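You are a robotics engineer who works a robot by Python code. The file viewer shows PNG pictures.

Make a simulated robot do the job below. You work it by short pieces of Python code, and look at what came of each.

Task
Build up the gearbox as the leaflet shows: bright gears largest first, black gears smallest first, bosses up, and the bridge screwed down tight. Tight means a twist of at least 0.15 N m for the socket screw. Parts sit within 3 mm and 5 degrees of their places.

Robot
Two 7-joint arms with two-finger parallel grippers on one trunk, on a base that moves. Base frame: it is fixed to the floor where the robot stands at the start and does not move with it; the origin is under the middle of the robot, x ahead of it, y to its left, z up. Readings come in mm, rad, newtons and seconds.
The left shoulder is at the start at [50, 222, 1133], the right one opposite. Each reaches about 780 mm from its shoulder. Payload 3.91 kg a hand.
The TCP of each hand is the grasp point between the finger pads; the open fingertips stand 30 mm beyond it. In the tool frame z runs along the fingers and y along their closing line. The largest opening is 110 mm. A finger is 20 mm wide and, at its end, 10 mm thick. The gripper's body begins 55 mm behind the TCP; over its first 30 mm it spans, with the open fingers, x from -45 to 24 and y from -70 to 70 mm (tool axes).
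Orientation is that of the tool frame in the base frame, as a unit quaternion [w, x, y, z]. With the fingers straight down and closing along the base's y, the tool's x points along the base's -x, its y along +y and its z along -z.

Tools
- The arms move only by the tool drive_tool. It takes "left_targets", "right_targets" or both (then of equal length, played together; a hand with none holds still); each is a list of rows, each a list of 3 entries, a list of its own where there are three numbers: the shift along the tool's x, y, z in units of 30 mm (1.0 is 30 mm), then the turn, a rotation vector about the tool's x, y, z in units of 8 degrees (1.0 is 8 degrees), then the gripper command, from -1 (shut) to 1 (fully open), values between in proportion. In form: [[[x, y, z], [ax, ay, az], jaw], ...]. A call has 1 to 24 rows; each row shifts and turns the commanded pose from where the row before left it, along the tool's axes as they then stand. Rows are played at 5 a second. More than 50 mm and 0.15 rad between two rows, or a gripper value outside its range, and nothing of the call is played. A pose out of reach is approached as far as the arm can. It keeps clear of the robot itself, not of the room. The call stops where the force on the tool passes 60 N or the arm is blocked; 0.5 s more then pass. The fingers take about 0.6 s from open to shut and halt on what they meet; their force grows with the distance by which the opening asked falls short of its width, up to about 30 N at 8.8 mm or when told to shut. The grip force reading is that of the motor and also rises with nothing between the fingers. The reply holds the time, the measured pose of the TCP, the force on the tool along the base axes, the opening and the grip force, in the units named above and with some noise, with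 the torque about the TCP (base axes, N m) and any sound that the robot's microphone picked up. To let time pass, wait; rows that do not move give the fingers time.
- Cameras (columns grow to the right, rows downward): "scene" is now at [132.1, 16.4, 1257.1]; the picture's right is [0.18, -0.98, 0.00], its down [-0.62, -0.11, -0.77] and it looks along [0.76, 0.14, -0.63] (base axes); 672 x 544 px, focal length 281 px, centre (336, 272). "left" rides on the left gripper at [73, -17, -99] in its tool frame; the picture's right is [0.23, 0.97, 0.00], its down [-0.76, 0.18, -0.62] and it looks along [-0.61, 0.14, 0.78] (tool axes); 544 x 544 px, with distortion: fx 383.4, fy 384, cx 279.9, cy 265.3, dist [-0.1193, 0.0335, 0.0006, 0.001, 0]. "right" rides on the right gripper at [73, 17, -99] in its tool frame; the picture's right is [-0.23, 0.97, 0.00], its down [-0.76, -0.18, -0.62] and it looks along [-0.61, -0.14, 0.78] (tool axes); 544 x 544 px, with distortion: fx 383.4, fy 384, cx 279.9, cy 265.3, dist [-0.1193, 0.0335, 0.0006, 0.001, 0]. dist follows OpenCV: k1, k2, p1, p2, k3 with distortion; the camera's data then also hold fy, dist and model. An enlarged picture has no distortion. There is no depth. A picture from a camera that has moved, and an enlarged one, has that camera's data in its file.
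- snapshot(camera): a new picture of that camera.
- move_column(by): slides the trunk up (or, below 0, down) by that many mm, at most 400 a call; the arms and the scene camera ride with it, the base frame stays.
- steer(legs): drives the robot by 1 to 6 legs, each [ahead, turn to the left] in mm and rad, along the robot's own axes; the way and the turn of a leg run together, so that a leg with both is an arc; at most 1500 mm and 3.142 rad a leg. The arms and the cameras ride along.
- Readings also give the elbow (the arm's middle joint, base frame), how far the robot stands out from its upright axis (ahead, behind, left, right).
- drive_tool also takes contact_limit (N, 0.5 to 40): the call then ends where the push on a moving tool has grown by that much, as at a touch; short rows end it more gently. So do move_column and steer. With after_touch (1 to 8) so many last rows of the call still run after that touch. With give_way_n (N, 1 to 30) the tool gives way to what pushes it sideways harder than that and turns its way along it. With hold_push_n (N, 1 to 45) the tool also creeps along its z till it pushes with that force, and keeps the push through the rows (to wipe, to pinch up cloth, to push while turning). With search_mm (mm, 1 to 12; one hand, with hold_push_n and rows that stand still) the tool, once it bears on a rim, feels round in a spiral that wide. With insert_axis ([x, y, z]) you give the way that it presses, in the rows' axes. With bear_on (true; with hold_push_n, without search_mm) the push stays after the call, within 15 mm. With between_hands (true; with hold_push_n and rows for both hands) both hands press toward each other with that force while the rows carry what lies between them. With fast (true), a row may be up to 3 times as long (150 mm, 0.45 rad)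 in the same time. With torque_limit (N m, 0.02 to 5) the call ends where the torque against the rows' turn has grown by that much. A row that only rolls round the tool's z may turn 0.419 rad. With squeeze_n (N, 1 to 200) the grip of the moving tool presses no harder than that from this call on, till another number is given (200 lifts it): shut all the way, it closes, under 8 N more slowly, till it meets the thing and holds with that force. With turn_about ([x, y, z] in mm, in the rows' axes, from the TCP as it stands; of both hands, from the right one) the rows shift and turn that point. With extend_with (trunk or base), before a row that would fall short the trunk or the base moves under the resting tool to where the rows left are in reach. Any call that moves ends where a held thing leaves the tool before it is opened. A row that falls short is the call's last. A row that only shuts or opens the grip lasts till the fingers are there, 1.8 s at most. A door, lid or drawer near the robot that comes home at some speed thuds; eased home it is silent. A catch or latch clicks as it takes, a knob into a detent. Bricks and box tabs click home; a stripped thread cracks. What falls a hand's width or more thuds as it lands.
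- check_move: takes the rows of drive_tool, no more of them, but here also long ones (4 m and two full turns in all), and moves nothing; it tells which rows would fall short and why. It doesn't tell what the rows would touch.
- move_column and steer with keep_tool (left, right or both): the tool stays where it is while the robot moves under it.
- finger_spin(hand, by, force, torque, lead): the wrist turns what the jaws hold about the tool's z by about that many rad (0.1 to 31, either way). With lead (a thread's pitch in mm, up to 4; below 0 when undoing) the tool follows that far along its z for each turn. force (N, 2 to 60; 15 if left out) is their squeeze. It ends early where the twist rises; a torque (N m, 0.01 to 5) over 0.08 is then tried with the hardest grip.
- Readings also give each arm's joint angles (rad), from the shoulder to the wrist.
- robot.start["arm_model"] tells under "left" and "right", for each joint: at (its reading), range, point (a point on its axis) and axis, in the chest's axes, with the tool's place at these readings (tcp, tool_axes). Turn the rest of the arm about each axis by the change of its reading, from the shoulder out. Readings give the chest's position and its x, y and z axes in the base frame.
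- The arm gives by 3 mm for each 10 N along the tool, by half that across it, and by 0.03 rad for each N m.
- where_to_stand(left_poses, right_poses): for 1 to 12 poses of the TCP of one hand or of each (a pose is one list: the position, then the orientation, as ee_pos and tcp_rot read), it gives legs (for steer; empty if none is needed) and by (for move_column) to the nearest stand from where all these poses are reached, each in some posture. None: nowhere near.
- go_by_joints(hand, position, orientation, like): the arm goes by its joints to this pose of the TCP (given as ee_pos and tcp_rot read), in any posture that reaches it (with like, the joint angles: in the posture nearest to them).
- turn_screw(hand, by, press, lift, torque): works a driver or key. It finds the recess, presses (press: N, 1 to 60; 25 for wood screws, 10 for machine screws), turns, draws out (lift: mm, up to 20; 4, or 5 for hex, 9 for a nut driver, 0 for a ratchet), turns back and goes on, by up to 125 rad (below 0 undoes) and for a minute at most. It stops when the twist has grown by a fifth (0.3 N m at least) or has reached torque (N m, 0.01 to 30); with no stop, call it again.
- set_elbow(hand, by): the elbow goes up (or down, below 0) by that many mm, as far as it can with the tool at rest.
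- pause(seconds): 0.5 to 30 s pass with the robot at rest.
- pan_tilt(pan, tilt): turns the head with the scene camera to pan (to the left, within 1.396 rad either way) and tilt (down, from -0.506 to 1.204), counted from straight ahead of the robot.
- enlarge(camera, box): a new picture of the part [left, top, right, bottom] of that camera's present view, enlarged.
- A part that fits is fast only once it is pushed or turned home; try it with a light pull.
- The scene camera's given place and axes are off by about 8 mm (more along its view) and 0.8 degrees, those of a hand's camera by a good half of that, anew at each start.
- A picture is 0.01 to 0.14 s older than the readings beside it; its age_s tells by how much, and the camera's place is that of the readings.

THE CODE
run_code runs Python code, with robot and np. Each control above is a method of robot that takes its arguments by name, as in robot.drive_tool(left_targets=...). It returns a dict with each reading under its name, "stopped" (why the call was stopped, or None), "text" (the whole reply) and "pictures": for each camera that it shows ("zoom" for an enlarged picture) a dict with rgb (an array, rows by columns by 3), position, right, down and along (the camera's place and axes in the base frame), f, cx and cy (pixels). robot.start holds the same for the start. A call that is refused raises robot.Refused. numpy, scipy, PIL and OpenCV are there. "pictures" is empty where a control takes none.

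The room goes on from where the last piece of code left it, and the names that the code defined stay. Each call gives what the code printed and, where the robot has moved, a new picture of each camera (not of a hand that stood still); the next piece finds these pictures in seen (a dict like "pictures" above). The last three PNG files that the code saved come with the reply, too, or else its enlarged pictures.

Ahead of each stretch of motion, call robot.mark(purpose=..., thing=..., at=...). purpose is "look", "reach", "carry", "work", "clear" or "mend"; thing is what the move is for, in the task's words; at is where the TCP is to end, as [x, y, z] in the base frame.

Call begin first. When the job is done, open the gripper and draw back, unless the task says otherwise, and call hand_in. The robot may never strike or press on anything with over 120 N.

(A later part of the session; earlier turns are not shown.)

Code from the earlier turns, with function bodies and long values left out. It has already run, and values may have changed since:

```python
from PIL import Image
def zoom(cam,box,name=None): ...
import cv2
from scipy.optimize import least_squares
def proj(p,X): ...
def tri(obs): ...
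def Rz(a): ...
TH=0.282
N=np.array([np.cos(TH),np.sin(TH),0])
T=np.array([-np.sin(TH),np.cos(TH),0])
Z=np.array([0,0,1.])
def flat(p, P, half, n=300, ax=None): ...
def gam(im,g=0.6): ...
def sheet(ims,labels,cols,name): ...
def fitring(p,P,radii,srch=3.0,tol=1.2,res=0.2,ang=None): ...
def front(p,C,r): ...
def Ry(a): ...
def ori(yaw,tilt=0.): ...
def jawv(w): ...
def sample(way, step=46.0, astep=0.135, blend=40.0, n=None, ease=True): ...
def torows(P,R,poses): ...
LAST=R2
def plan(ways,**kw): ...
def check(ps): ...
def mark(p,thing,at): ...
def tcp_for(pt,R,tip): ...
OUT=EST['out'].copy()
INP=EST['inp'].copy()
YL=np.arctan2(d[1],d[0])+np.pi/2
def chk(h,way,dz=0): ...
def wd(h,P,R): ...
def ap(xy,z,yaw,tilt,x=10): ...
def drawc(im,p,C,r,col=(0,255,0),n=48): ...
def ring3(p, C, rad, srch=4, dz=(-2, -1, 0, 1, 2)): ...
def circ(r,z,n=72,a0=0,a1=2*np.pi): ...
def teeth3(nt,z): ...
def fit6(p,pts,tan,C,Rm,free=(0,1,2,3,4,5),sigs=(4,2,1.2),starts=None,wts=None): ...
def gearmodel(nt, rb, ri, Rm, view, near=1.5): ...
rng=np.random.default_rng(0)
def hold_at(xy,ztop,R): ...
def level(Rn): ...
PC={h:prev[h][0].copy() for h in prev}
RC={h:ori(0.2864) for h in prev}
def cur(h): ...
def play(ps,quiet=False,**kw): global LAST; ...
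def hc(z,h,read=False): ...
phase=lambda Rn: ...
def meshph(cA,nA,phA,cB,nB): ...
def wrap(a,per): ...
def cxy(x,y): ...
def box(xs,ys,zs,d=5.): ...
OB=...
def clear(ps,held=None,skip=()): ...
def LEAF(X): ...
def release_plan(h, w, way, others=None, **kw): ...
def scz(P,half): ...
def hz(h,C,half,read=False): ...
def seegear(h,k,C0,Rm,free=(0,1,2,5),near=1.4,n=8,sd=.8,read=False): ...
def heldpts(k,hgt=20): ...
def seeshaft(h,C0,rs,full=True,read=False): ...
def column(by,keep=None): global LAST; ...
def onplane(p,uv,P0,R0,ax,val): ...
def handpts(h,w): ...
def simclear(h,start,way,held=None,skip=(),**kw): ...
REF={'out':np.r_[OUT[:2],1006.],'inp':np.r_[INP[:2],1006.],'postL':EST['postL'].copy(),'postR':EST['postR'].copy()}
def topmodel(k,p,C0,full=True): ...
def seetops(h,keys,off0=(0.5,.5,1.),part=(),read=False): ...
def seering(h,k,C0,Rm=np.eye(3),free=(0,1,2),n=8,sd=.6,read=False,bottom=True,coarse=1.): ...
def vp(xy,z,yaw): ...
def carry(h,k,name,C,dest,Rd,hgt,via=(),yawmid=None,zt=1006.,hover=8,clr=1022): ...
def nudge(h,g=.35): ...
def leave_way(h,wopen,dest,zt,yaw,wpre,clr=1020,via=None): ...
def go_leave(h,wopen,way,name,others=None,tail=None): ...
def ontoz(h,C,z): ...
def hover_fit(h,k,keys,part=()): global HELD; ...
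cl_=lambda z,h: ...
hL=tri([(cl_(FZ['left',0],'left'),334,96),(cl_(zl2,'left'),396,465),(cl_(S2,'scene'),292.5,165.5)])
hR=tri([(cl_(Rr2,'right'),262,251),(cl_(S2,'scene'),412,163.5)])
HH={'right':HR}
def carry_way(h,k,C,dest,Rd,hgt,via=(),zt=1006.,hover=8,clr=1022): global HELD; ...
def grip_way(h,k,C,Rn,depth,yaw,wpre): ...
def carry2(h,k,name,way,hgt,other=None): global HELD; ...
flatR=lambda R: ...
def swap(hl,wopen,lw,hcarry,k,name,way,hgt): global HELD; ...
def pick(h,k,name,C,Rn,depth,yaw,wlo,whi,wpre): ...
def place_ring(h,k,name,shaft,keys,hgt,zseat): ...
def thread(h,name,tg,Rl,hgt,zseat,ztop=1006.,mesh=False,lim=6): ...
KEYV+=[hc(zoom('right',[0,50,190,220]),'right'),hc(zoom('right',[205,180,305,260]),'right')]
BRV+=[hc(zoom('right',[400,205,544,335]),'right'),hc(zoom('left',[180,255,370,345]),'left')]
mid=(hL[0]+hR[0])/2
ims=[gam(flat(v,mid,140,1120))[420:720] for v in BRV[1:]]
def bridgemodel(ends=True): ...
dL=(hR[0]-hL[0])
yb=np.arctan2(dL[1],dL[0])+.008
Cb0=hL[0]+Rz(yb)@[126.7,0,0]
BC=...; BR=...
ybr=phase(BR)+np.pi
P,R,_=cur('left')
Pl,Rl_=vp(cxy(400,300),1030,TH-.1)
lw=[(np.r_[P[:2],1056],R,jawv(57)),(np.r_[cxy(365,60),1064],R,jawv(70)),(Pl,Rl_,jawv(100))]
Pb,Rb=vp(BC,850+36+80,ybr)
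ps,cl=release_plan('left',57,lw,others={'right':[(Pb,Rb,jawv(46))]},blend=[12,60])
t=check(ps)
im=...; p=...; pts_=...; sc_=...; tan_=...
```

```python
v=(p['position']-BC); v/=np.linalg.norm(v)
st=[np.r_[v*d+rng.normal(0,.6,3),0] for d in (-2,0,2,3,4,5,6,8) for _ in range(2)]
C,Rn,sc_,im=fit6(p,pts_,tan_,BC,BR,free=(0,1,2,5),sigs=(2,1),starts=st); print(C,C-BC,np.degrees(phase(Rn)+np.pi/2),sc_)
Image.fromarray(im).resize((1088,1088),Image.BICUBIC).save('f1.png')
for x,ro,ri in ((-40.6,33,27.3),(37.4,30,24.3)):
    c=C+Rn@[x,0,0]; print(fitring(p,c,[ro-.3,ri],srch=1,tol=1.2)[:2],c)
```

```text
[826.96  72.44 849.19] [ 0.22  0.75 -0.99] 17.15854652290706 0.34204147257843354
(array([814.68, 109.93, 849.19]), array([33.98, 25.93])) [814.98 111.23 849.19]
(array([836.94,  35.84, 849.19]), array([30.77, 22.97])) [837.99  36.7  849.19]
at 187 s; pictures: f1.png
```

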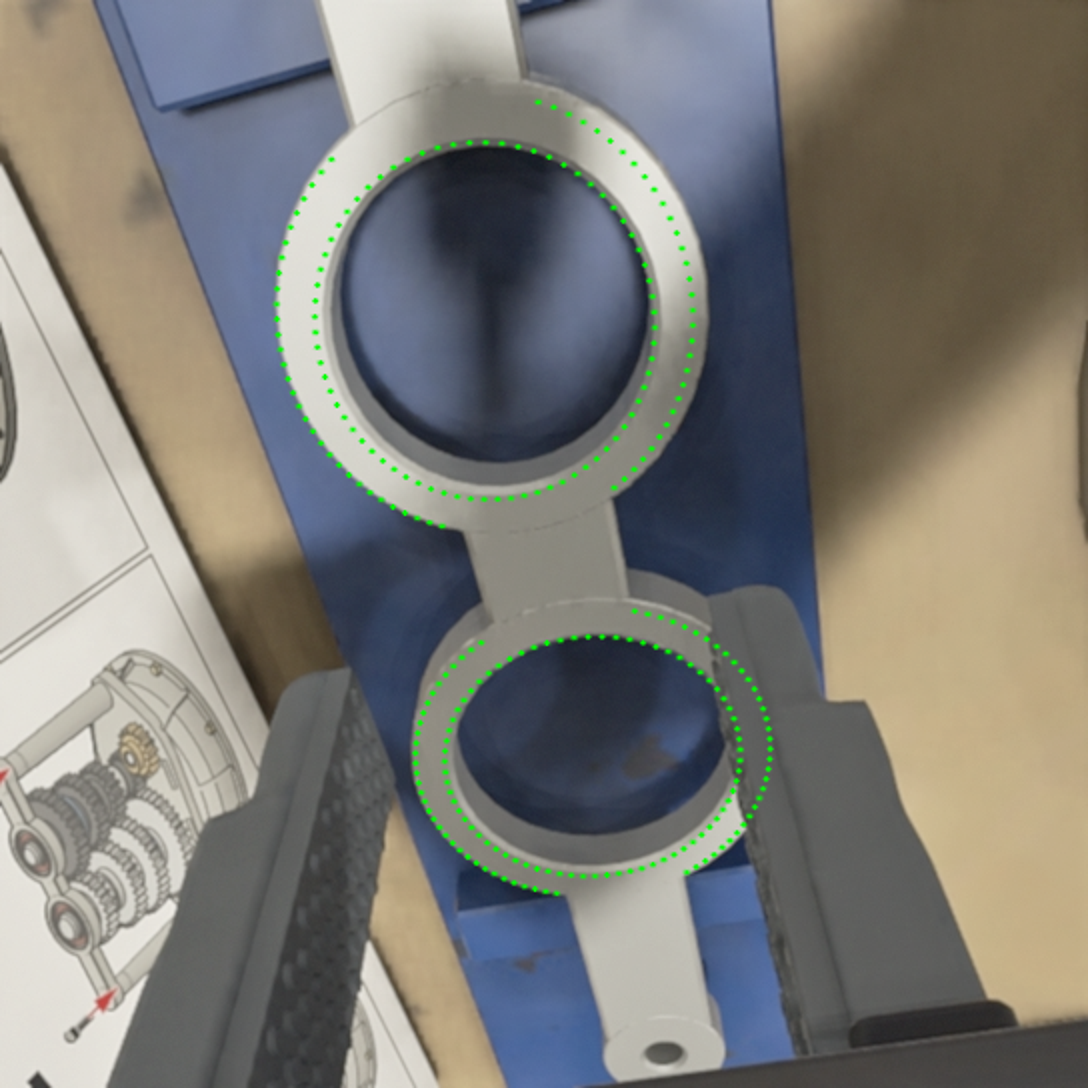

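```python
def bridgemodel(ends=True):
    L=[]
    for x,ro,ri in ((-40.6,33.9,26.3),(37.4,30.9,23.3)):
        P_,T_=circ(ro-.2,0,90); m=np.abs(P_[:,1])>13; L+=[(P_[m]+[x,0,0],T_[m])]; P_,T_=circ(ri,0,72); L+=[(P_+[x,0,0],T_)]
    for sg in (-1,1): xs=np.linspace(-7,7,10); L+=[(np.c_[xs,sg*12+0*xs,0*xs],np.tile([1.,0,0],(10,1)))]
    if ends:
        for x in (-126.7,110.8):
            P_,T_=circ(13.8,0,40); m=P_[:,0]*np.sign(x)>-4; L+=[(P_[m]+[x,0,0],T_[m])]; P_,T_=circ(5.2,0,24); L+=[(P_+[x,0,0],T_)]
    return np.vstack([l[0] for l in L]),np.vstack([l[1] for l in L])
pts_,tan_=bridgemodel(False)
C,Rn,sc_,im=fit6(p,pts_,tan_,BC,BR,free=(0,1,2,5),sigs=(2,1),starts=st); print(C,C-BC,np.degrees(phase(Rn)+np.pi/2),sc_)
Image.fromarray(im).save('f1.png')
if sc_>.4:
    Cbr=C.copy(); Pg,Rg=vp(C,C[2]-13,phase(Rn)+np.pi); HH['right']=HELD=dict(c=Rg.T@(C-Pg),R=Rg.T@Rn)
    psg=plan({'right':[(Pg,Rg,jawv(44))]},step=16); t=check(psg); print(t,clear(psg)); psg['right']+=[(Pg,Rg,-1.)]
    if 'every row' in t: mark('reach','bridge',Pg); r=play(psg)
```

```text
[826.25  71.92 848.11] [-0.49  0.24 -2.06] 16.66690910169845 0.5399126219020474
every row is in reach {'right': [(('body', 'leaflet'), 18.0), (('finger', 'leaflet'), 22.5), (('finger', 'housing'), 52.1), (('body', 'housing'), 60.4), (('cam', 'leaflet'), 81.3)]}
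right 6 rows t 193.8 pos [826.2  72.8 864.8] err [-0.05  0.88 -0.31] rot [-0.16 -0.02  0.17] F [0.2, 0.2, -1.9] M [-0.01, -0.03, 0.01] w 26.9 29.9 elbow [642.0, -143.9, 1105.9]
at 194 s; pictures: scene, right, f1.png
```

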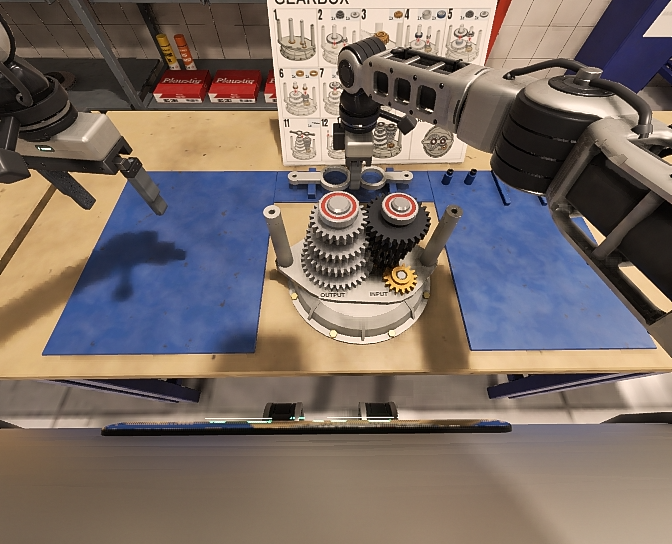

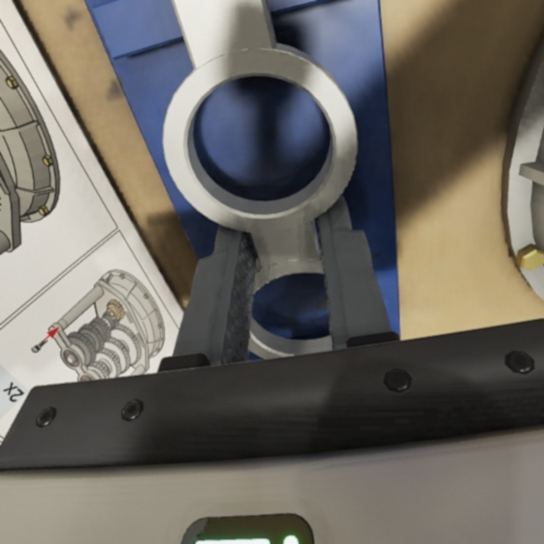

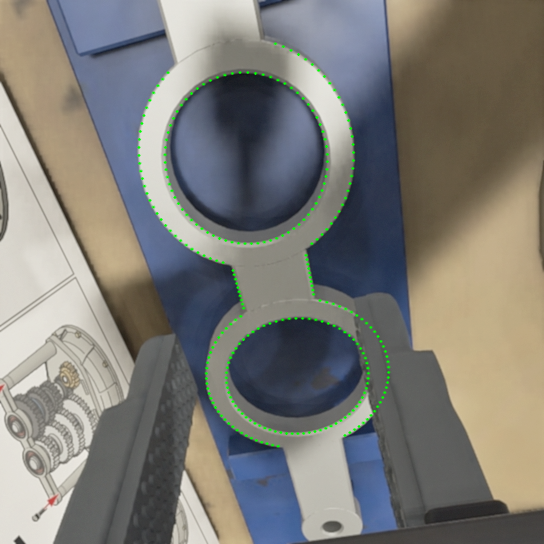

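```python
LINE=np.r_[(REF['postR']-REF['postL'])[:2],0]; LINE/=np.linalg.norm(LINE); yline=np.arctan2(LINE[1],LINE[0])
print((REF['out']-REF['postL'])@LINE,(REF['inp']-REF['postL'])@LINE,(REF['postR']-REF['postL'])@LINE,np.cross(LINE,REF['out']-REF['postL'])[2],np.cross(LINE,REF['inp']-REF['postL'])[2])
BO=REF['out']+40.6*LINE; Rd=ori(yline+np.pi)
way=[(*hold_at(Cbr,915,Rg),-1),(*hold_at(Cbr-45*N,1034,Rd),-1),(*hold_at(BO+12*N,1034,Rd),-1),(*hold_at(BO,1021,Rd),-1)]
bp=np.vstack([box((-141,125),(-14,14),(-12,0),8),circ(34,-12,24)[0]+[-40.6,0,0],circ(31,-12,24)[0]+[37.4,0,0]])@HELD['R'].T+HELD['c']
ps=plan({'right':way},blend=[35,60,10],step=40); cl=clear(ps,{'right':bp}); t=check(ps); print(cl,t)
if 'every row' in t and cl['right'][0][1]>2:
    mark('carry','bridge',way[-1][0]); r=play(ps); nudge('right',.4); print(r['right_joint angles'])
    P,R,_=cur('right'); C0=P+R@HELD['c']; R0=R@HELD['R']
    p=hz('right',C0+[0,0,-5]+20*LINE,62); pts_,tan_=bridgemodel(False)
    X=(pts_@R0.T+C0-P)@R; wts=((pts_[:,0]>-6)|(np.abs(X[:,1])<11))*1.
    C,Rn,sc_,im=fit6(p,pts_,tan_,C0,R0,sigs=(2,1),starts=[rng.normal(0,.5,6) for _ in range(10)],wts=wts); print(C-C0,np.degrees(Rn[:,2]),np.degrees(phase(Rn)-yline),sc_)
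    Image.fromarray(im).resize((1088,1088),Image.BICUBIC).save('f1.png')
```

```text
86.1240535482991 164.18545752201499 237.4650039938724 0.19512388511081724 0.08558978845711351
{'right': [(('held', 'out'), 1.5), (('held', 'inp'), 1.5), (('held', 'BL'), 8.5), (('held', 'Bs'), 8.5), (('finger', 'BL'), 10.6)]} every row is in reach
at 196 s; pictures: scene
```

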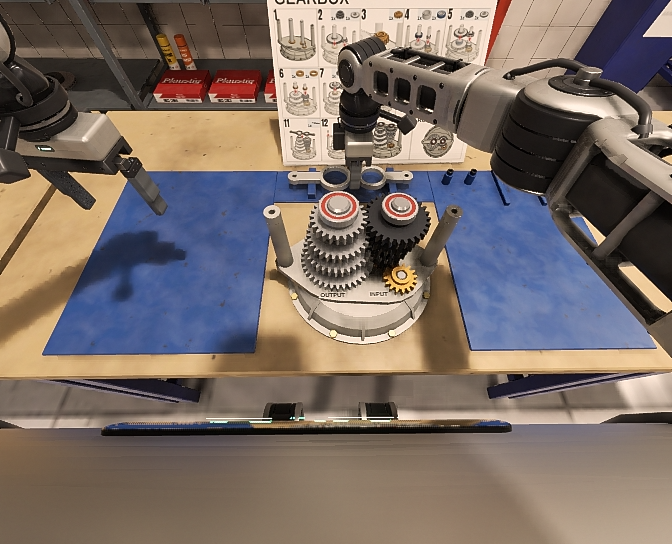

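```python
mark('carry','bridge',way[-1][0]); r=play(ps); nudge('right',.4); print(r['right_joint angles'])
P,R,_=cur('right'); C0=P+R@HELD['c']; R0=R@HELD['R']
pB=hz('right',C0+[0,0,-5]+20*LINE,62); scB=scz(C0,140); scR=scz(REF['postR']+[0,0,15],30); scL=scz(REF['postL']+[0,0,15],30)
pts_,tan_=bridgemodel(False)
X=(pts_@R0.T+C0-P)@R; wts=((pts_[:,0]>-6)|(np.abs(X[:,1])<11))*1.
C,Rn,sc_,im=fit6(pB,pts_,tan_,C0,R0,sigs=(2,1),starts=[rng.normal(0,.5,6) for _ in range(10)],wts=wts); print(C-C0,np.degrees(Rn[:,2]),np.degrees(phase(Rn)-yline),sc_)
Image.fromarray(im).resize((1088,1088),Image.BICUBIC).save('f1.png'); Image.fromarray(gam(scB['rgb'],.8)).save('f2.png')
```

```text
right 11 rows t 198.7 pos [ 614.6    7.9 1042.1] err [-0.36  0.6   4.1 ] rot [-0.16 -0.02 -0.03] F [0.6, 0.4, -2.1] M [-0.02, 0.01, 0.02] w 26.8 30.1 elbow [659.0, -274.1, 1198.8]
[1.681, 0.468, -1.461, 1.969, 1.726, -1.682, -0.063]
[-0.42  0.27  2.08] [ 0.35  0.97 57.29] 0.8431854920723139 0.4314885459579855
at 199 s; pictures: scene, right, f1.png, f2.png
```

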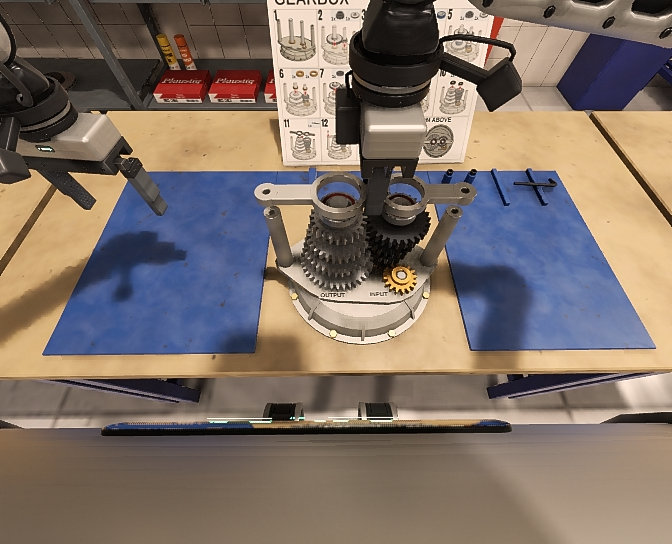

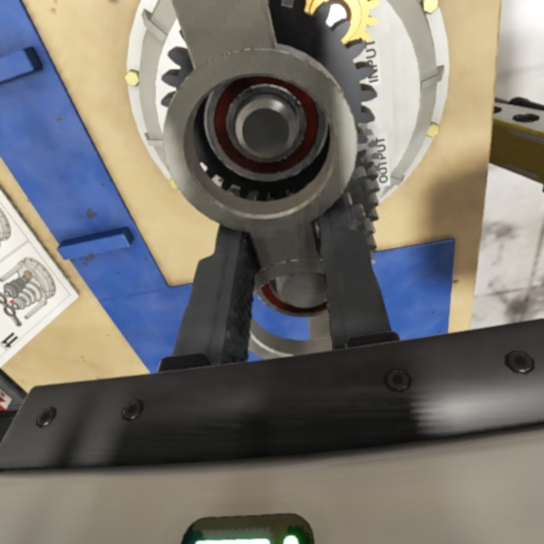

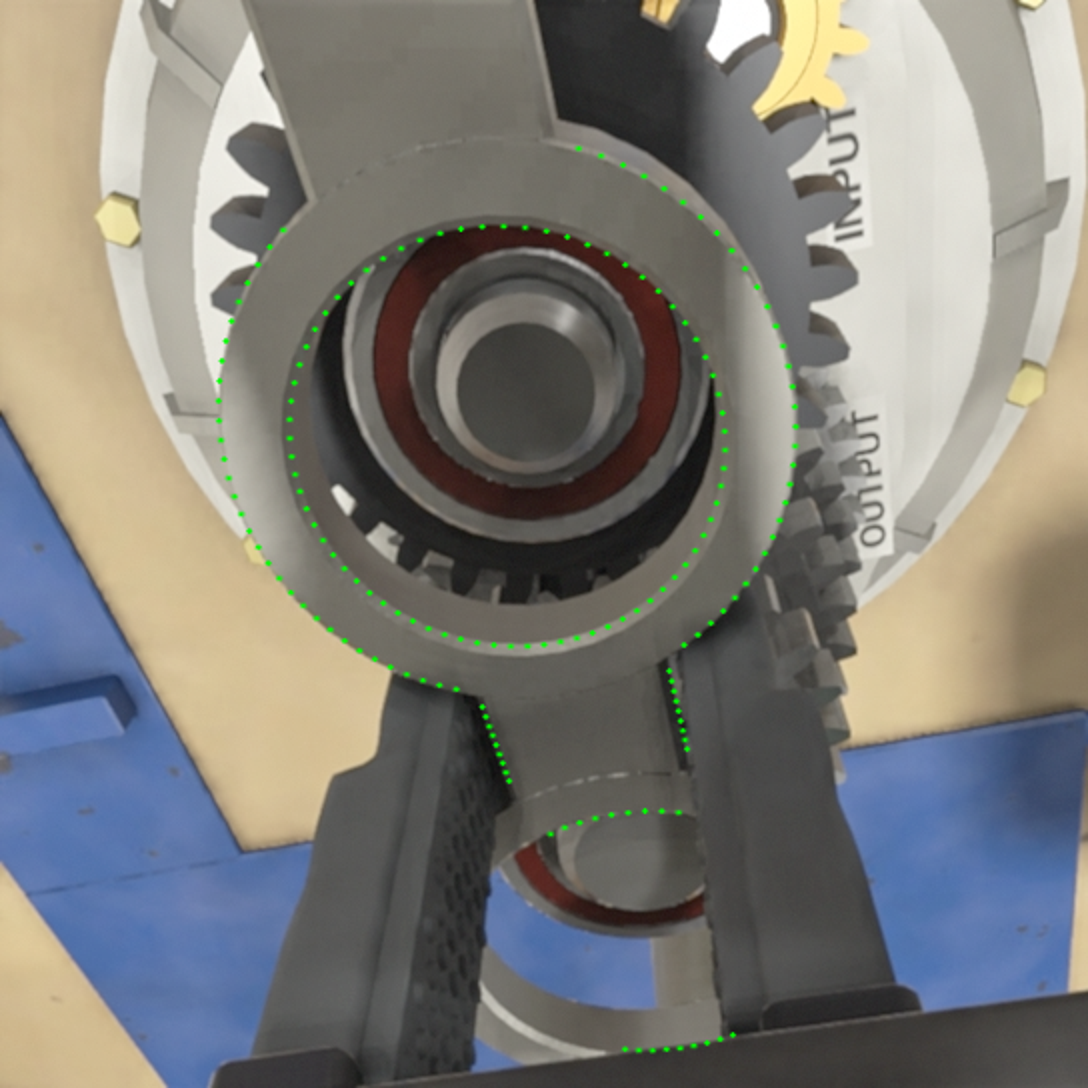

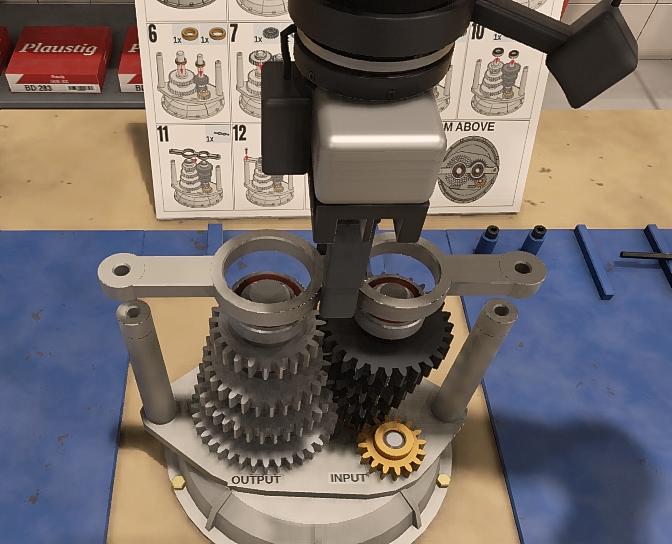

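```python
def fitc(p,C0,L,sigs=(3,1.5),free=(0,1,2),sd=1.,n=10,Rm=np.eye(3)):
    C,_,s_,im=fit6(p,np.vstack([l[0] for l in L]),np.vstack([l[1] for l in L]),C0,Rm,free=free,sigs=sigs,starts=[np.zeros(len(free))]+[rng.normal(0,sd,len(free)) for _ in range(n)]); return C,s_,im
ims=[]
Cring,s_,im=fitc(pB,C+Rn@[37.4,0,0],[circ(23.3,0),circ(30.7,0,20,.5,2.6),circ(30.7,0,20,3.7,5.8)],(2,1),Rm=Rn,sd=.5); ims.append(im); print('ring',Cring,s_)
Cbe,s_,im=fitc(pB,np.r_[REF['inp'][:2],999],[circ(19.4,0),circ(14.6,0),circ(8.45,6)],(2,1),sd=1.2,n=16); ims.append(im); print('bearing',Cbe,Cbe-np.r_[REF['inp'][:2],1000],s_)
rays={}
for k,p_,x in (('postL',scL,-126.7),('postR',scR,110.8)):
    Cp,s_,im=fitc(p_,REF[k],[circ(10.6,0),circ(5,0)],(3,1.5),free=(0,1),sd=1.5); ims.append(im[:,64:608])
    c0=C+Rn@[x,0,0]+[0,0,2]; a0=0 if x>0 else np.pi
    Ch,s2,im=fitc(p_,c0,[circ(13.8,0,40,a0-1.9,a0+1.9),circ(5.2,0)],(3,1.5),free=(0,1),sd=1.5,n=20,Rm=Rn); ims.append(im[:,64:608])
    o=p_['position']-(Cp-REF[k]); d=Ch-p_['position']; rays[k]=(o,d/np.linalg.norm(d),x); print(k,Cp-REF[k],Ch,s_,s2)
sheet(ims,['ring','bearing','pL','hL','pR','hR'],3,'f1.png')
offh=Cbe-np.r_[REF['inp'][:2],1000]
def f(v):
    Rb_=Rz(yline+v[3]/100)@Ry(v[4]/100); r=list((v[:3]+Rb_@[37.4,0,0]-(Cring-offh))/[.2,.2,1.2])
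    for o,d,x in rays.values(): e=v[:3]+Rb_@[x,0,0]-o; r+=list((e-d*(e@d))/.2)
    return r
s_=least_squares(f,np.r_[C,0,0]); print(s_.x[:3]-np.r_[BO[:2],0],'yaw',np.degrees(s_.x[3]/100),'pitch',np.degrees(s_.x[4]/100),np.round(s_.fun,1)); BV=s_.x.copy()
```

```text
ring [ 625.77  -27.8  1025.01] 0.4052883617527094
bearing [ 624.74  -28.71 1000.27] [-0.98 -0.13  0.27] 0.5567792551933723
postL [0.16 0.19 0.  ] [ 578.14  128.85 1024.9 ] 0.42823099921253516 0.5544248627477238
postR [ 0.14 -0.09  0.  ] [ 643.88  -96.79 1028.31] 0.5167256256272468 0.5254722447704738
[   0.87    0.79 1024.22] yaw 0.060822183002872836 pitch -0.19140529754473526 [-0.1 -0.  -0.3  0.1 -0.1  0.   0.1  0.1  0. ]
at 199 s; pictures: f1.png
```

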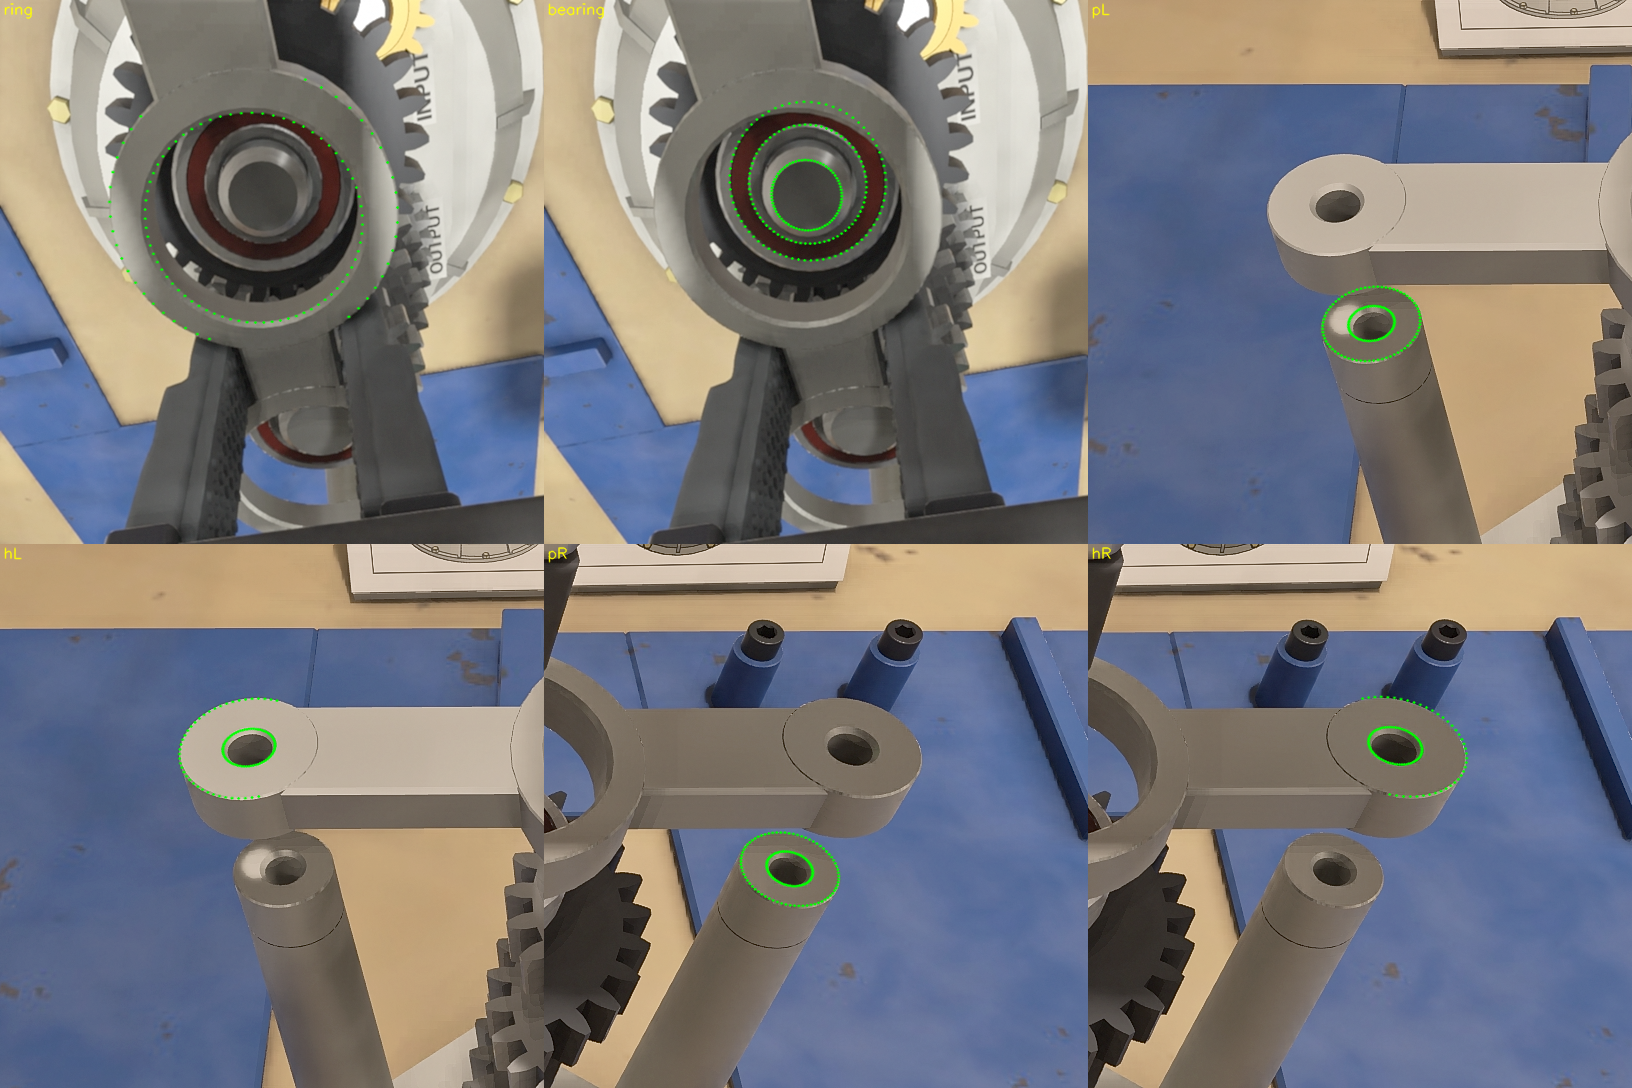

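```python
P,R,_=cur('right'); dxy=np.r_[BO[:2]-BV[:2],0]
Rl=Rz(-BV[3]/100)@R
rows=[(P+dxy-[0,0,d],Rl,-1) for d in (5,9.5,13,16.5,20,23.5,27)]
z0=LAST['right_ee_pos'][2]
mark('carry','bridge',P+dxy-[0,0,22.7]); r=play({'right':rows},contact_limit=8); print('went down',z0-r['right_ee_pos'][2])
if r['stopped']: PC['right']=np.r_[(P+dxy)[:2],r['right_ee_pos'][2]]; RC['right']=Rl
scR=scz(REF['postR']+[0,0,8],30); scL=scz(REF['postL']+[0,0,8],30); scB=scz(BO,140)
Image.fromarray(np.hstack([gam(scL['rgb'],.8),gam(scR['rgb'],.8)])).save('f1.png'); Image.fromarray(gam(scB['rgb'],.8)).save('f2.png')
```

```text
right 7 rows t 200.9 pos [ 614.2    6.3 1016.1] err [ 0.25 -0.45  3.46] rot [-0.   -0.08  0.04] F [-0.7, 0.2, 7.4] M [-0.09, 0.1, 0.04] w 26.8 30.3 elbow [660.8, -277.0, 1181.5]
went down 25.999999999999886
at 201 s; pictures: scene, right, f1.png, f2.png
```

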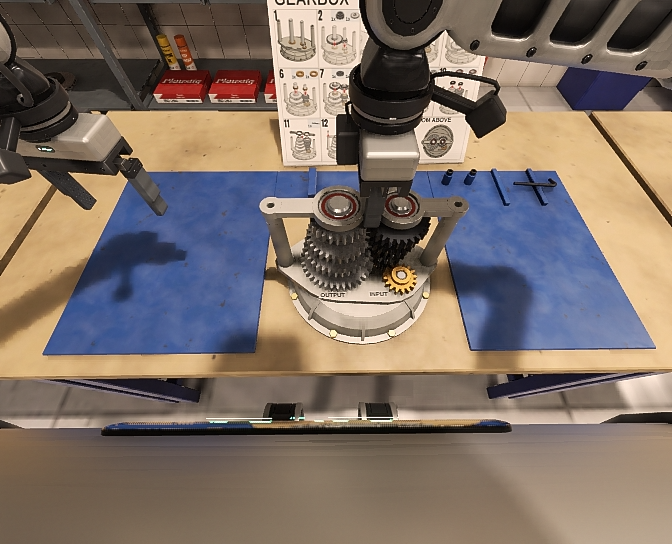

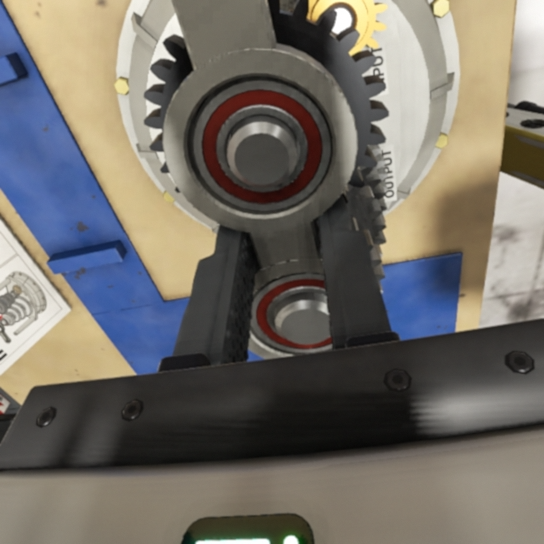

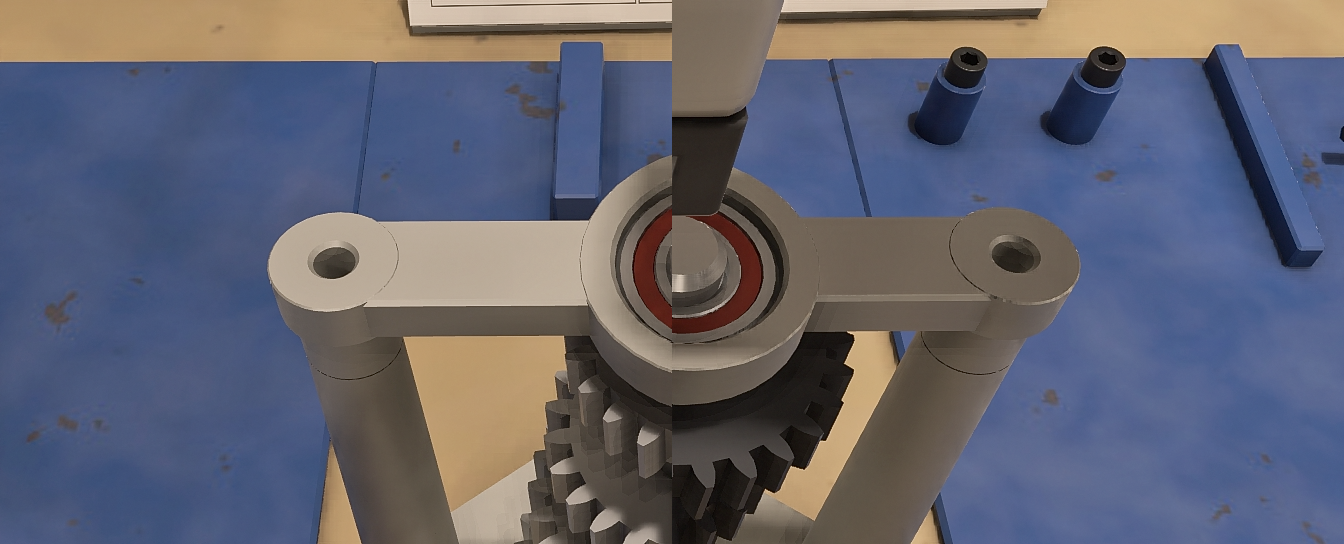

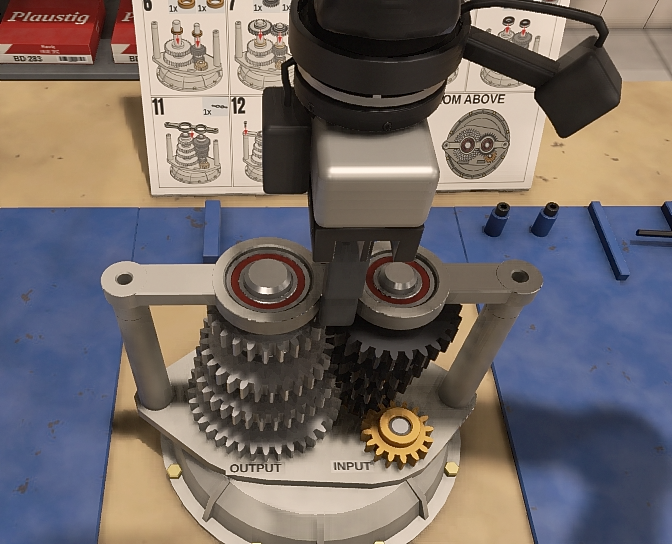

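```python
def holes():
    out={};ims=[]
    for k,a0 in (('postL',np.pi),('postR',0)):
        p_=scz(REF[k]+[0,0,8],30); a=np.arctan2(*(p_['position']-REF[k])[[1,0]])
        L=[circ(11,-14,30,a-1.2,a+1.2)]; d=np.linalg.norm((p_['position']-REF[k])[:2]); b=np.arccos(11/d)
        for sg in (-1,1): zz=np.linspace(-45,-14,16); L.append((np.c_[11*np.cos(a+sg*b)+0*zz,11*np.sin(a+sg*b)+0*zz,zz],np.tile([0,0,1.],(16,1))))
        Cp,s1,im=fitc(p_,REF[k],L,(2,1),free=(0,1),sd=.6); ims.append(im[:,64:608])
        Ch,s2,im=fitc(p_,REF[k]+[0,0,12],[circ(13.8,0,40,a0-1.9,a0+1.9),circ(5.2,0)],(3,1.5),free=(0,1),sd=1.,Rm=Rz(yline)); ims.append(im[:,64:608])
        e=Ch-Cp; print(k,'post',Cp-REF[k],'hole - post: across',round(float(e@np.cross(Z,LINE)),2),'along',round(float(e@LINE),2)); out[k]=e
    sheet(ims,['pL','hL','pR','hR'],4,'f1.png'); return out
hh=holes()
SC={}
SC[1]=tri([(KEYV[9],665-544,816-544),(KEYV[5],1345-1088,939-544),(KEYV[3],326+64,808-544)]); SC[0]=tri([(KEYV[9],977-544,918-544),(KEYV[3],200+64,808-544)]); print(SC)
print('holder top',tri([(KEYV[9],667-544,790-544),(KEYV[5],1343-1088,884-544)]))
```

```text
postL post [0.07 0.08 0.  ] hole - post: across 0.48 along 0.35
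postR post [-0.05  0.09  0.  ] hole - post: across 0.66 along 0.93
{1: (array([ 907.22, -167.8 ,  856.02]), [1.0, 1.0, 0.1]), 0: (array([ 892.83, -120.37,  856.98]), [0.4, 0.4])}
holder top (array([ 909.91, -167.33,  844.89]), [0.9, 0.9])
at 205 s; pictures: none, as the robot has not moved
```

```python
PC['right'][2]=LAST['right_ee_pos'][2]-2.2
for i,x in enumerate(np.linspace(-126.7,110.8,18)): OB['br%d'%i]=(*(BO+x*LINE)[:2],14,1002.5)
OB['ringL']=(*OUT[:2],33,1002.5); OB['ringS']=(*INP[:2],30,1002.5)
S1p=SC[1][0]+[1,0,.5]; S0p=SC[0][0]+[0,0,-.3]
OB['scr0']=(*S0p[:2],9.5,858); OB['scr1']=(*S1p[:2],9.5,858)
P,R,_=cur('right'); ysc=TH+.35; Pd,Rd=vp(S1p,857+28,ysc)
lw=[(np.r_[P[:2],1052],R,jawv(42)),(np.r_[cxy(455,-180),1056],ori(TH+1.05),jawv(36)),(Pd+[0,0,45],Rd,jawv(30)),(Pd,Rd,jawv(30))]
ps,cl=release_plan('right',42,lw,blend=[12,60,30]); t=check(ps); print(cl,t)
if 'every row' in t and cl['right'][0][1]>0:
    mark('reach','socket screw',Pd); r=play(ps); nudge('right',.5)
    p=hz('right',S1p-[0,0,10],26); a=np.arctan2(*(p['position']-S1p)[[1,0]])
    Image.fromarray(gam(p['rgb'],.55)).resize((1088,1088),Image.BICUBIC).save('f1.png')
    pS=p
```

```text
{'right': [(('finger', 'ringS'), 3.7), (('finger', 'ringL'), 3.7), (('finger', 'br9'), 5.9), (('finger', 'br10'), 6.0), (('finger', 'br8'), 6.5)]} every row is in reach
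right 13 rows t 210.8 pos [ 909.7 -168.1  913.6] err [ 1.48 -0.3  -1.4 ] rot [ 0.18 -0.18  0.04] F [-0.4, -0.5, -0.4] M [-0.02, -0.03, 0.0] w 30.7 0.1 elbow [656.3, -304.8, 1131.8]
at 211 s; pictures: scene, right, f1.png
```

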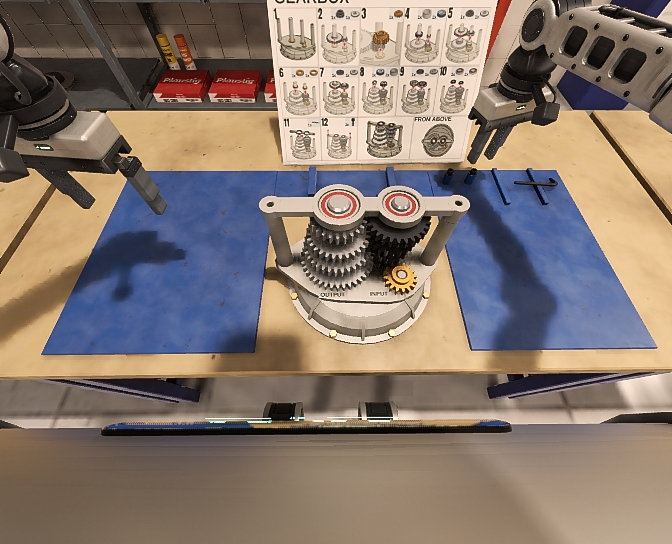

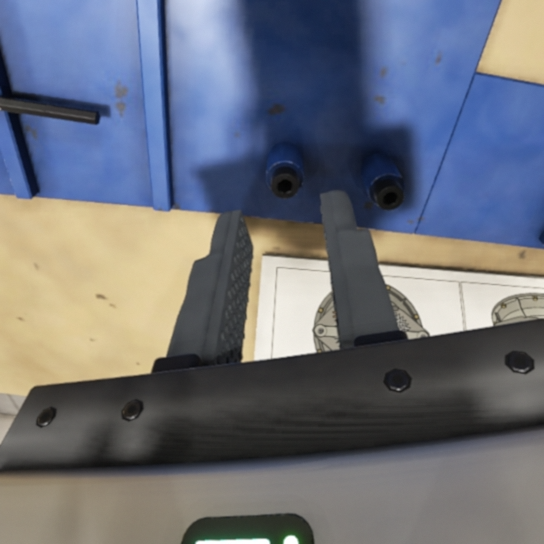

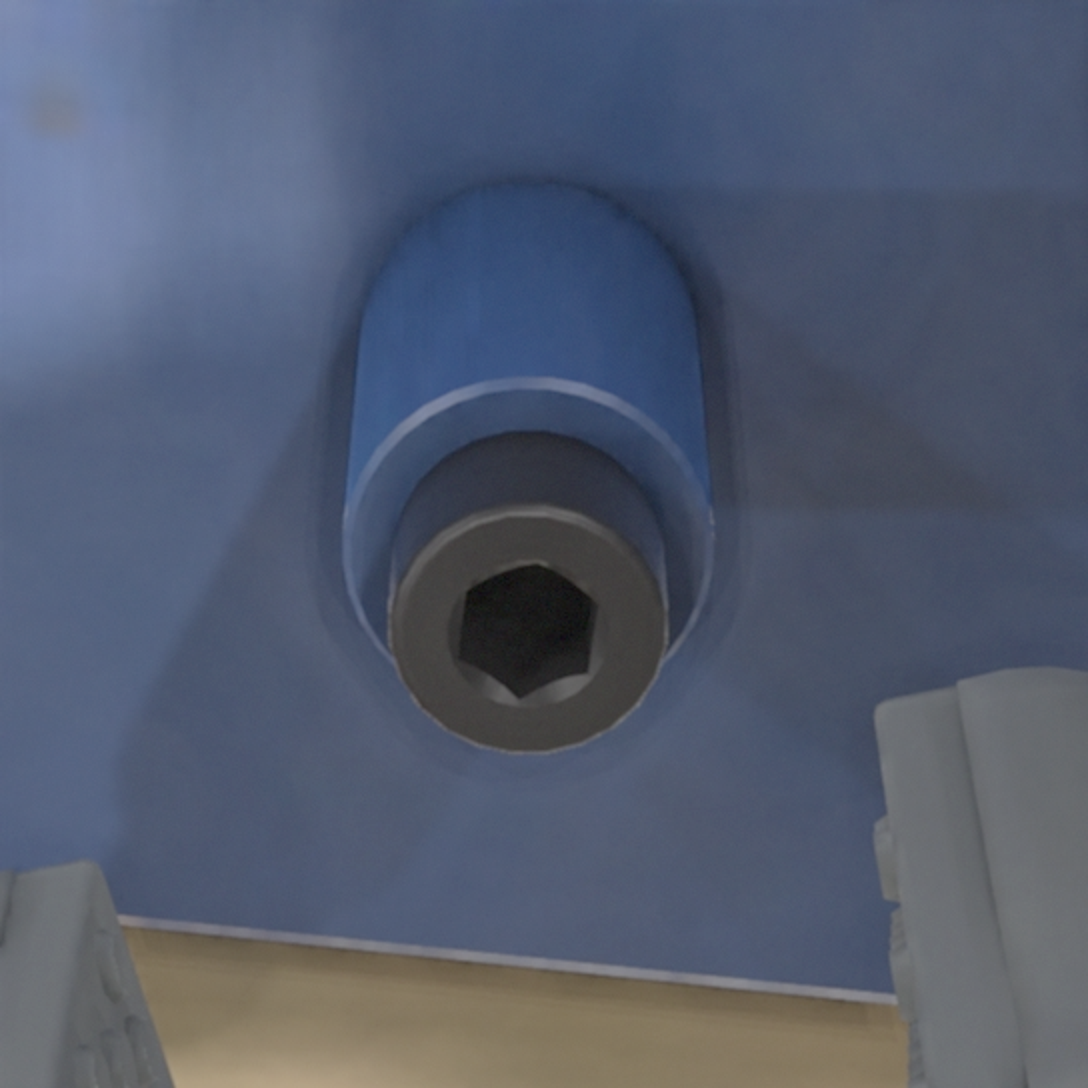

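```python
a=np.arctan2(*(pS['position']-S1p)[[1,0]])
Ct,s1,im1=fitc(pS,S1p,[circ(6.2,0),circ(6.5,-8,24,a-1.2,a+1.2)],(4,2),sd=.8); print('head',Ct,s1)
for z_ in (822.5,824):
    Cm,s2,im2=fitc(pS,np.r_[S1p[:2],z_],[circ(9,0,30,a-1.3,a+1.3)],(6,3),free=(0,1),sd=.6); o,d=pS['position'],Ct-pS['position']
    f_=((Cm-o)[:2]@d[:2])/(d[:2]@d[:2]); print(z_,Cm,'head top',o+f_*d)
Ch,s3,im3=fitc(pS,Ct-[0,0,8.3],[circ(8.8,0,50,a-2,a+2)],(4,2),free=(0,1,2),sd=.5); print('holder top',Ch)
p2=scz(S1p,30); Cs2,s4,im4=fitc(p2,S1p,[circ(6.3,0),circ(3.4,0)],(2,1),free=(0,1),sd=1); print(tri([(pS,*proj(pS,Ct)[0]),(p2,*proj(p2,Cs2)[0])]),tri([(pS,*proj(pS,Ct)[0]),(KEYV[1],722-544,377)]))
hh=holes(); sheet([im1,im2,im3,im4[:,64:608]],['head','base','holder','scene'],4,'f2.png')
```

```text
head [ 906.44 -169.33  858.76] 0.48552368119864475
822.5 [ 908.58 -168.4   822.5 ] head top [ 908.58 -168.41  854.27]
824 [ 907.21 -169.58  824.  ] head top [ 907.   -169.09  857.59]
holder top [ 910.17 -167.73  842.78]
(array([ 907.56, -168.93,  856.18]), [0.2, 0.2]) (array([ 907.42, -169.37,  857.72]), [0.5, 0.5])
postL post [-0.04  0.1   0.  ] hole - post: across 0.57 along 0.38
postR post [-0.15  0.06  0.  ] hole - post: across 0.88 along 0.69
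at 211 s; pictures: none, as the robot has not moved
```

```python
Cs=np.array([907.3,-169.0,857.0]); OB.pop('scr1')
ok=pick('right','scr1','socket screw',Cs,np.eye(3),6.8,ysc,9,14,24); print(ok)
if ok:
    HELD=HH['right']; Rs=ori(TH+.35); HR_=REF['postR']+[0,0,12.4]
    way=[(*hold_at(Cs,905,Rs),-1),(*hold_at(Cs-40*N,1050,Rs),-1),(*hold_at(HR_+15*N-5*T,1052,Rs),-1),(*hold_at(HR_,1045,Rs),-1)]
    sp=np.vstack([circ(4,-34,8)[0],circ(6.5,0,8)[0]])@HELD['R'].T+HELD['c']
    ps=plan({'right':way},blend=[10,60,10],step=42); cl=clear(ps,{'right':sp}); t=check(ps); print(cl,t)
    if 'every row' in t and cl['right'][0][1]>4:
        mark('carry','socket screw',way[-1][0]); r=play(ps); nudge('right',.4)
        P,R,_=cur('right'); C0=P+R@HELD['c']; pS=hz('right',C0-[0,0,24],30); p2=scz(C0-[0,0,22],32)
        Image.fromarray(np.hstack([gam(pS['rgb'],.55),gam(p2['rgb'],.6)])).save('f1.png')
```

```text
{'right': [(('finger', 'scr0'), 15.5), (('body', 'leaflet'), 19.7), (('finger', 'leaflet'), 34.1), (('body', 'scr0'), 77.2), (('cam', 'leaflet'), 106.6)]}
right 3 rows t 212.2 pos [ 906.3 -169.7  880. ] err [-1.  -0.7 -0.2] rot [ 0.04 -0.11  0.04] F [0.1, -0.2, 0.1] M [-0.04, -0.04, 0.0] w 16.9 29.6 elbow [656.1, -300.0, 1116.5]
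False
at 212 s; pictures: scene, right
```

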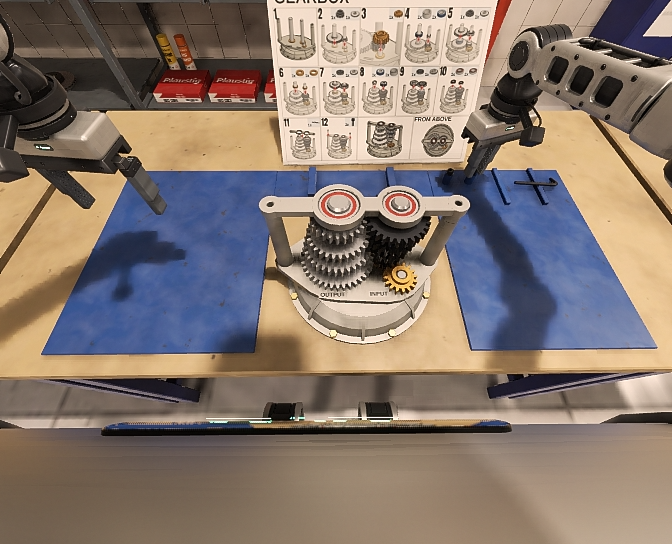

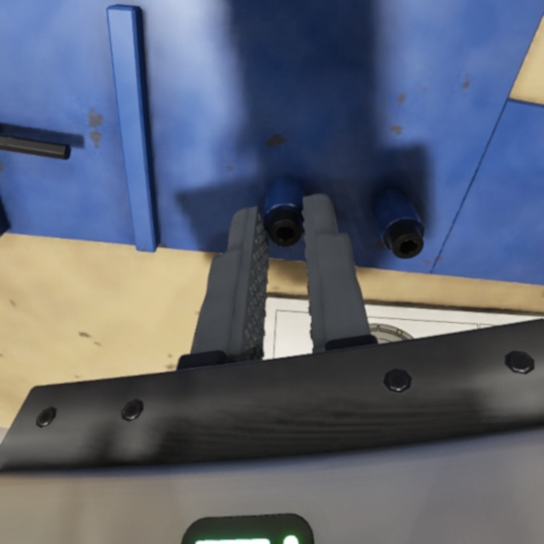

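```python
p=hz('right',Cs-[0,0,6],22); P,R,_=cur('right'); im=gam(p['rgb'],.5).copy()
a=np.arctan2(*(p['position']-Cs)[[1,0]])
Ct2,s1,im1=fitc(p,Cs,[circ(6.2,0),circ(6.5,-8,24,a-1.2,a+1.2)],(4,2),sd=.8); print(Ct2)
print(tri([(p,*proj(p,Ct2)[0]),(pS,*proj(pS,Ct)[0])]))
for y in (-8.45,8.45):
    q=proj(p,np.array([P+R@[x,y,zz] for x,zz in [(-10,20),(-10,30),(10,30),(10,20)]])); cv2.polylines(im,[np.round(q*16).astype(np.int32)],False,(255,255,0),1,cv2.LINE_AA,4)
drawc(im,p,Cs,6.5); drawc(im,p,Cs-[0,0,8],9,(255,0,0))
p2=scz(Cs,30)
Image.fromarray(np.hstack([im,gam(p2['rgb'],.55)])).save('f1.png')
```

```text
[ 907.12 -169.11  858.55]
(array([ 904.77, -170.09,  862.28]), [0.0, 0.0])
at 212 s; pictures: f1.png
```

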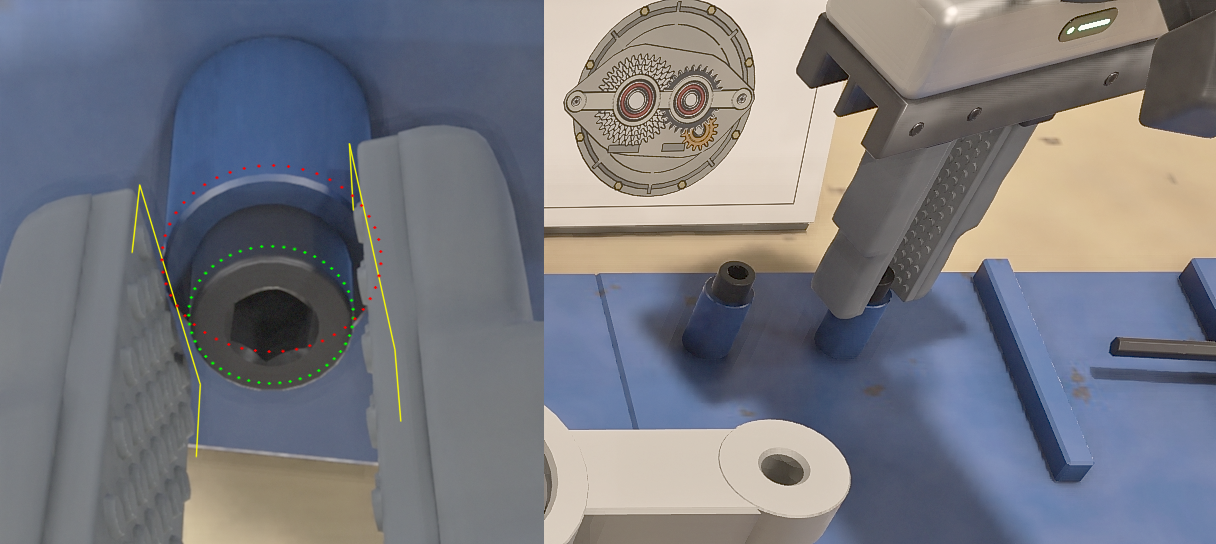

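```python
Cs=np.array([907.0,-169.2,858.6]); Pg,Rg=vp(Cs,852.0,ysc); HH['right']=HELD=dict(c=Rg.T@(Cs-Pg),R=Rg.T)
mark('mend','socket screw',Pg); r=play({'right':[(P,R,jawv(23)),(Pg,Rg,jawv(23)),(Pg,Rg,-1.)]})
def carry_screw(Cs,hole,Rs,via=None):
    way=[(*hold_at(Cs,905,RC['right']),-1),(*hold_at(Cs-40*N if via is None else via,1052,Rs),-1),(*hold_at(hole+14*N-5*T,1054,Rs),-1),(*hold_at(hole,1045,Rs),-1)]
    sp=np.vstack([circ(4,-34,8)[0],circ(6.5,0,8)[0]])@HELD['R'].T+HELD['c']
    ps=plan({'right':way},blend=[10,60,10],step=42); cl=clear(ps,{'right':sp}); t=check(ps); print(cl,t)
    if 'every row' in t and cl['right'][0][1]>4:
        mark('carry','socket screw',way[-1][0]); r=play(ps); nudge('right',.4); return True
    return False
HR_=REF['postR']+[0,0,12.4]; Rs=ori(TH+.35)
if 9<r['right_gripper_width']<14 and carry_screw(Cs,HR_,Rs):
    P,R,_=cur('right'); C0=P+R@HELD['c']; pS=hz('right',C0-[0,0,24],30); p2=scz(C0-[0,0,22],32)
    Image.fromarray(np.hstack([gam(pS['rgb'],.55),gam(p2['rgb'],.6)])).save('f1.png')
```

```text
right 3 rows t 213.4 pos [ 906.1 -168.2  882.1] err [-0.9  1.   0.1] rot [ 0.04 -0.11  0.04] F [0.3, -0.4, -0.2] M [0.0, 0.01, 0.02] w 11.9 29.6 elbow [652.8, -303.5, 1117.7]
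{'right': [(('held', 'br16'), 8.5), (('held', 'br17'), 8.5), (('held', 'br15'), 13.2), (('held', 'postR'), 20.0), (('body', 'leaflet'), 21.3)]} every row is in reach
right 12 rows t 216.3 pos [ 646.7  -97.2 1068.7] err [-0.2   1.53  0.3 ] rot [-0.18  0.18  0.15] F [-0.4, 0.1, 0.2] M [-0.03, -0.03, 0.0] w 11.9 30.2 elbow [626.6, -381.3, 1200.8]
at 216 s; pictures: scene, right, f1.png
```

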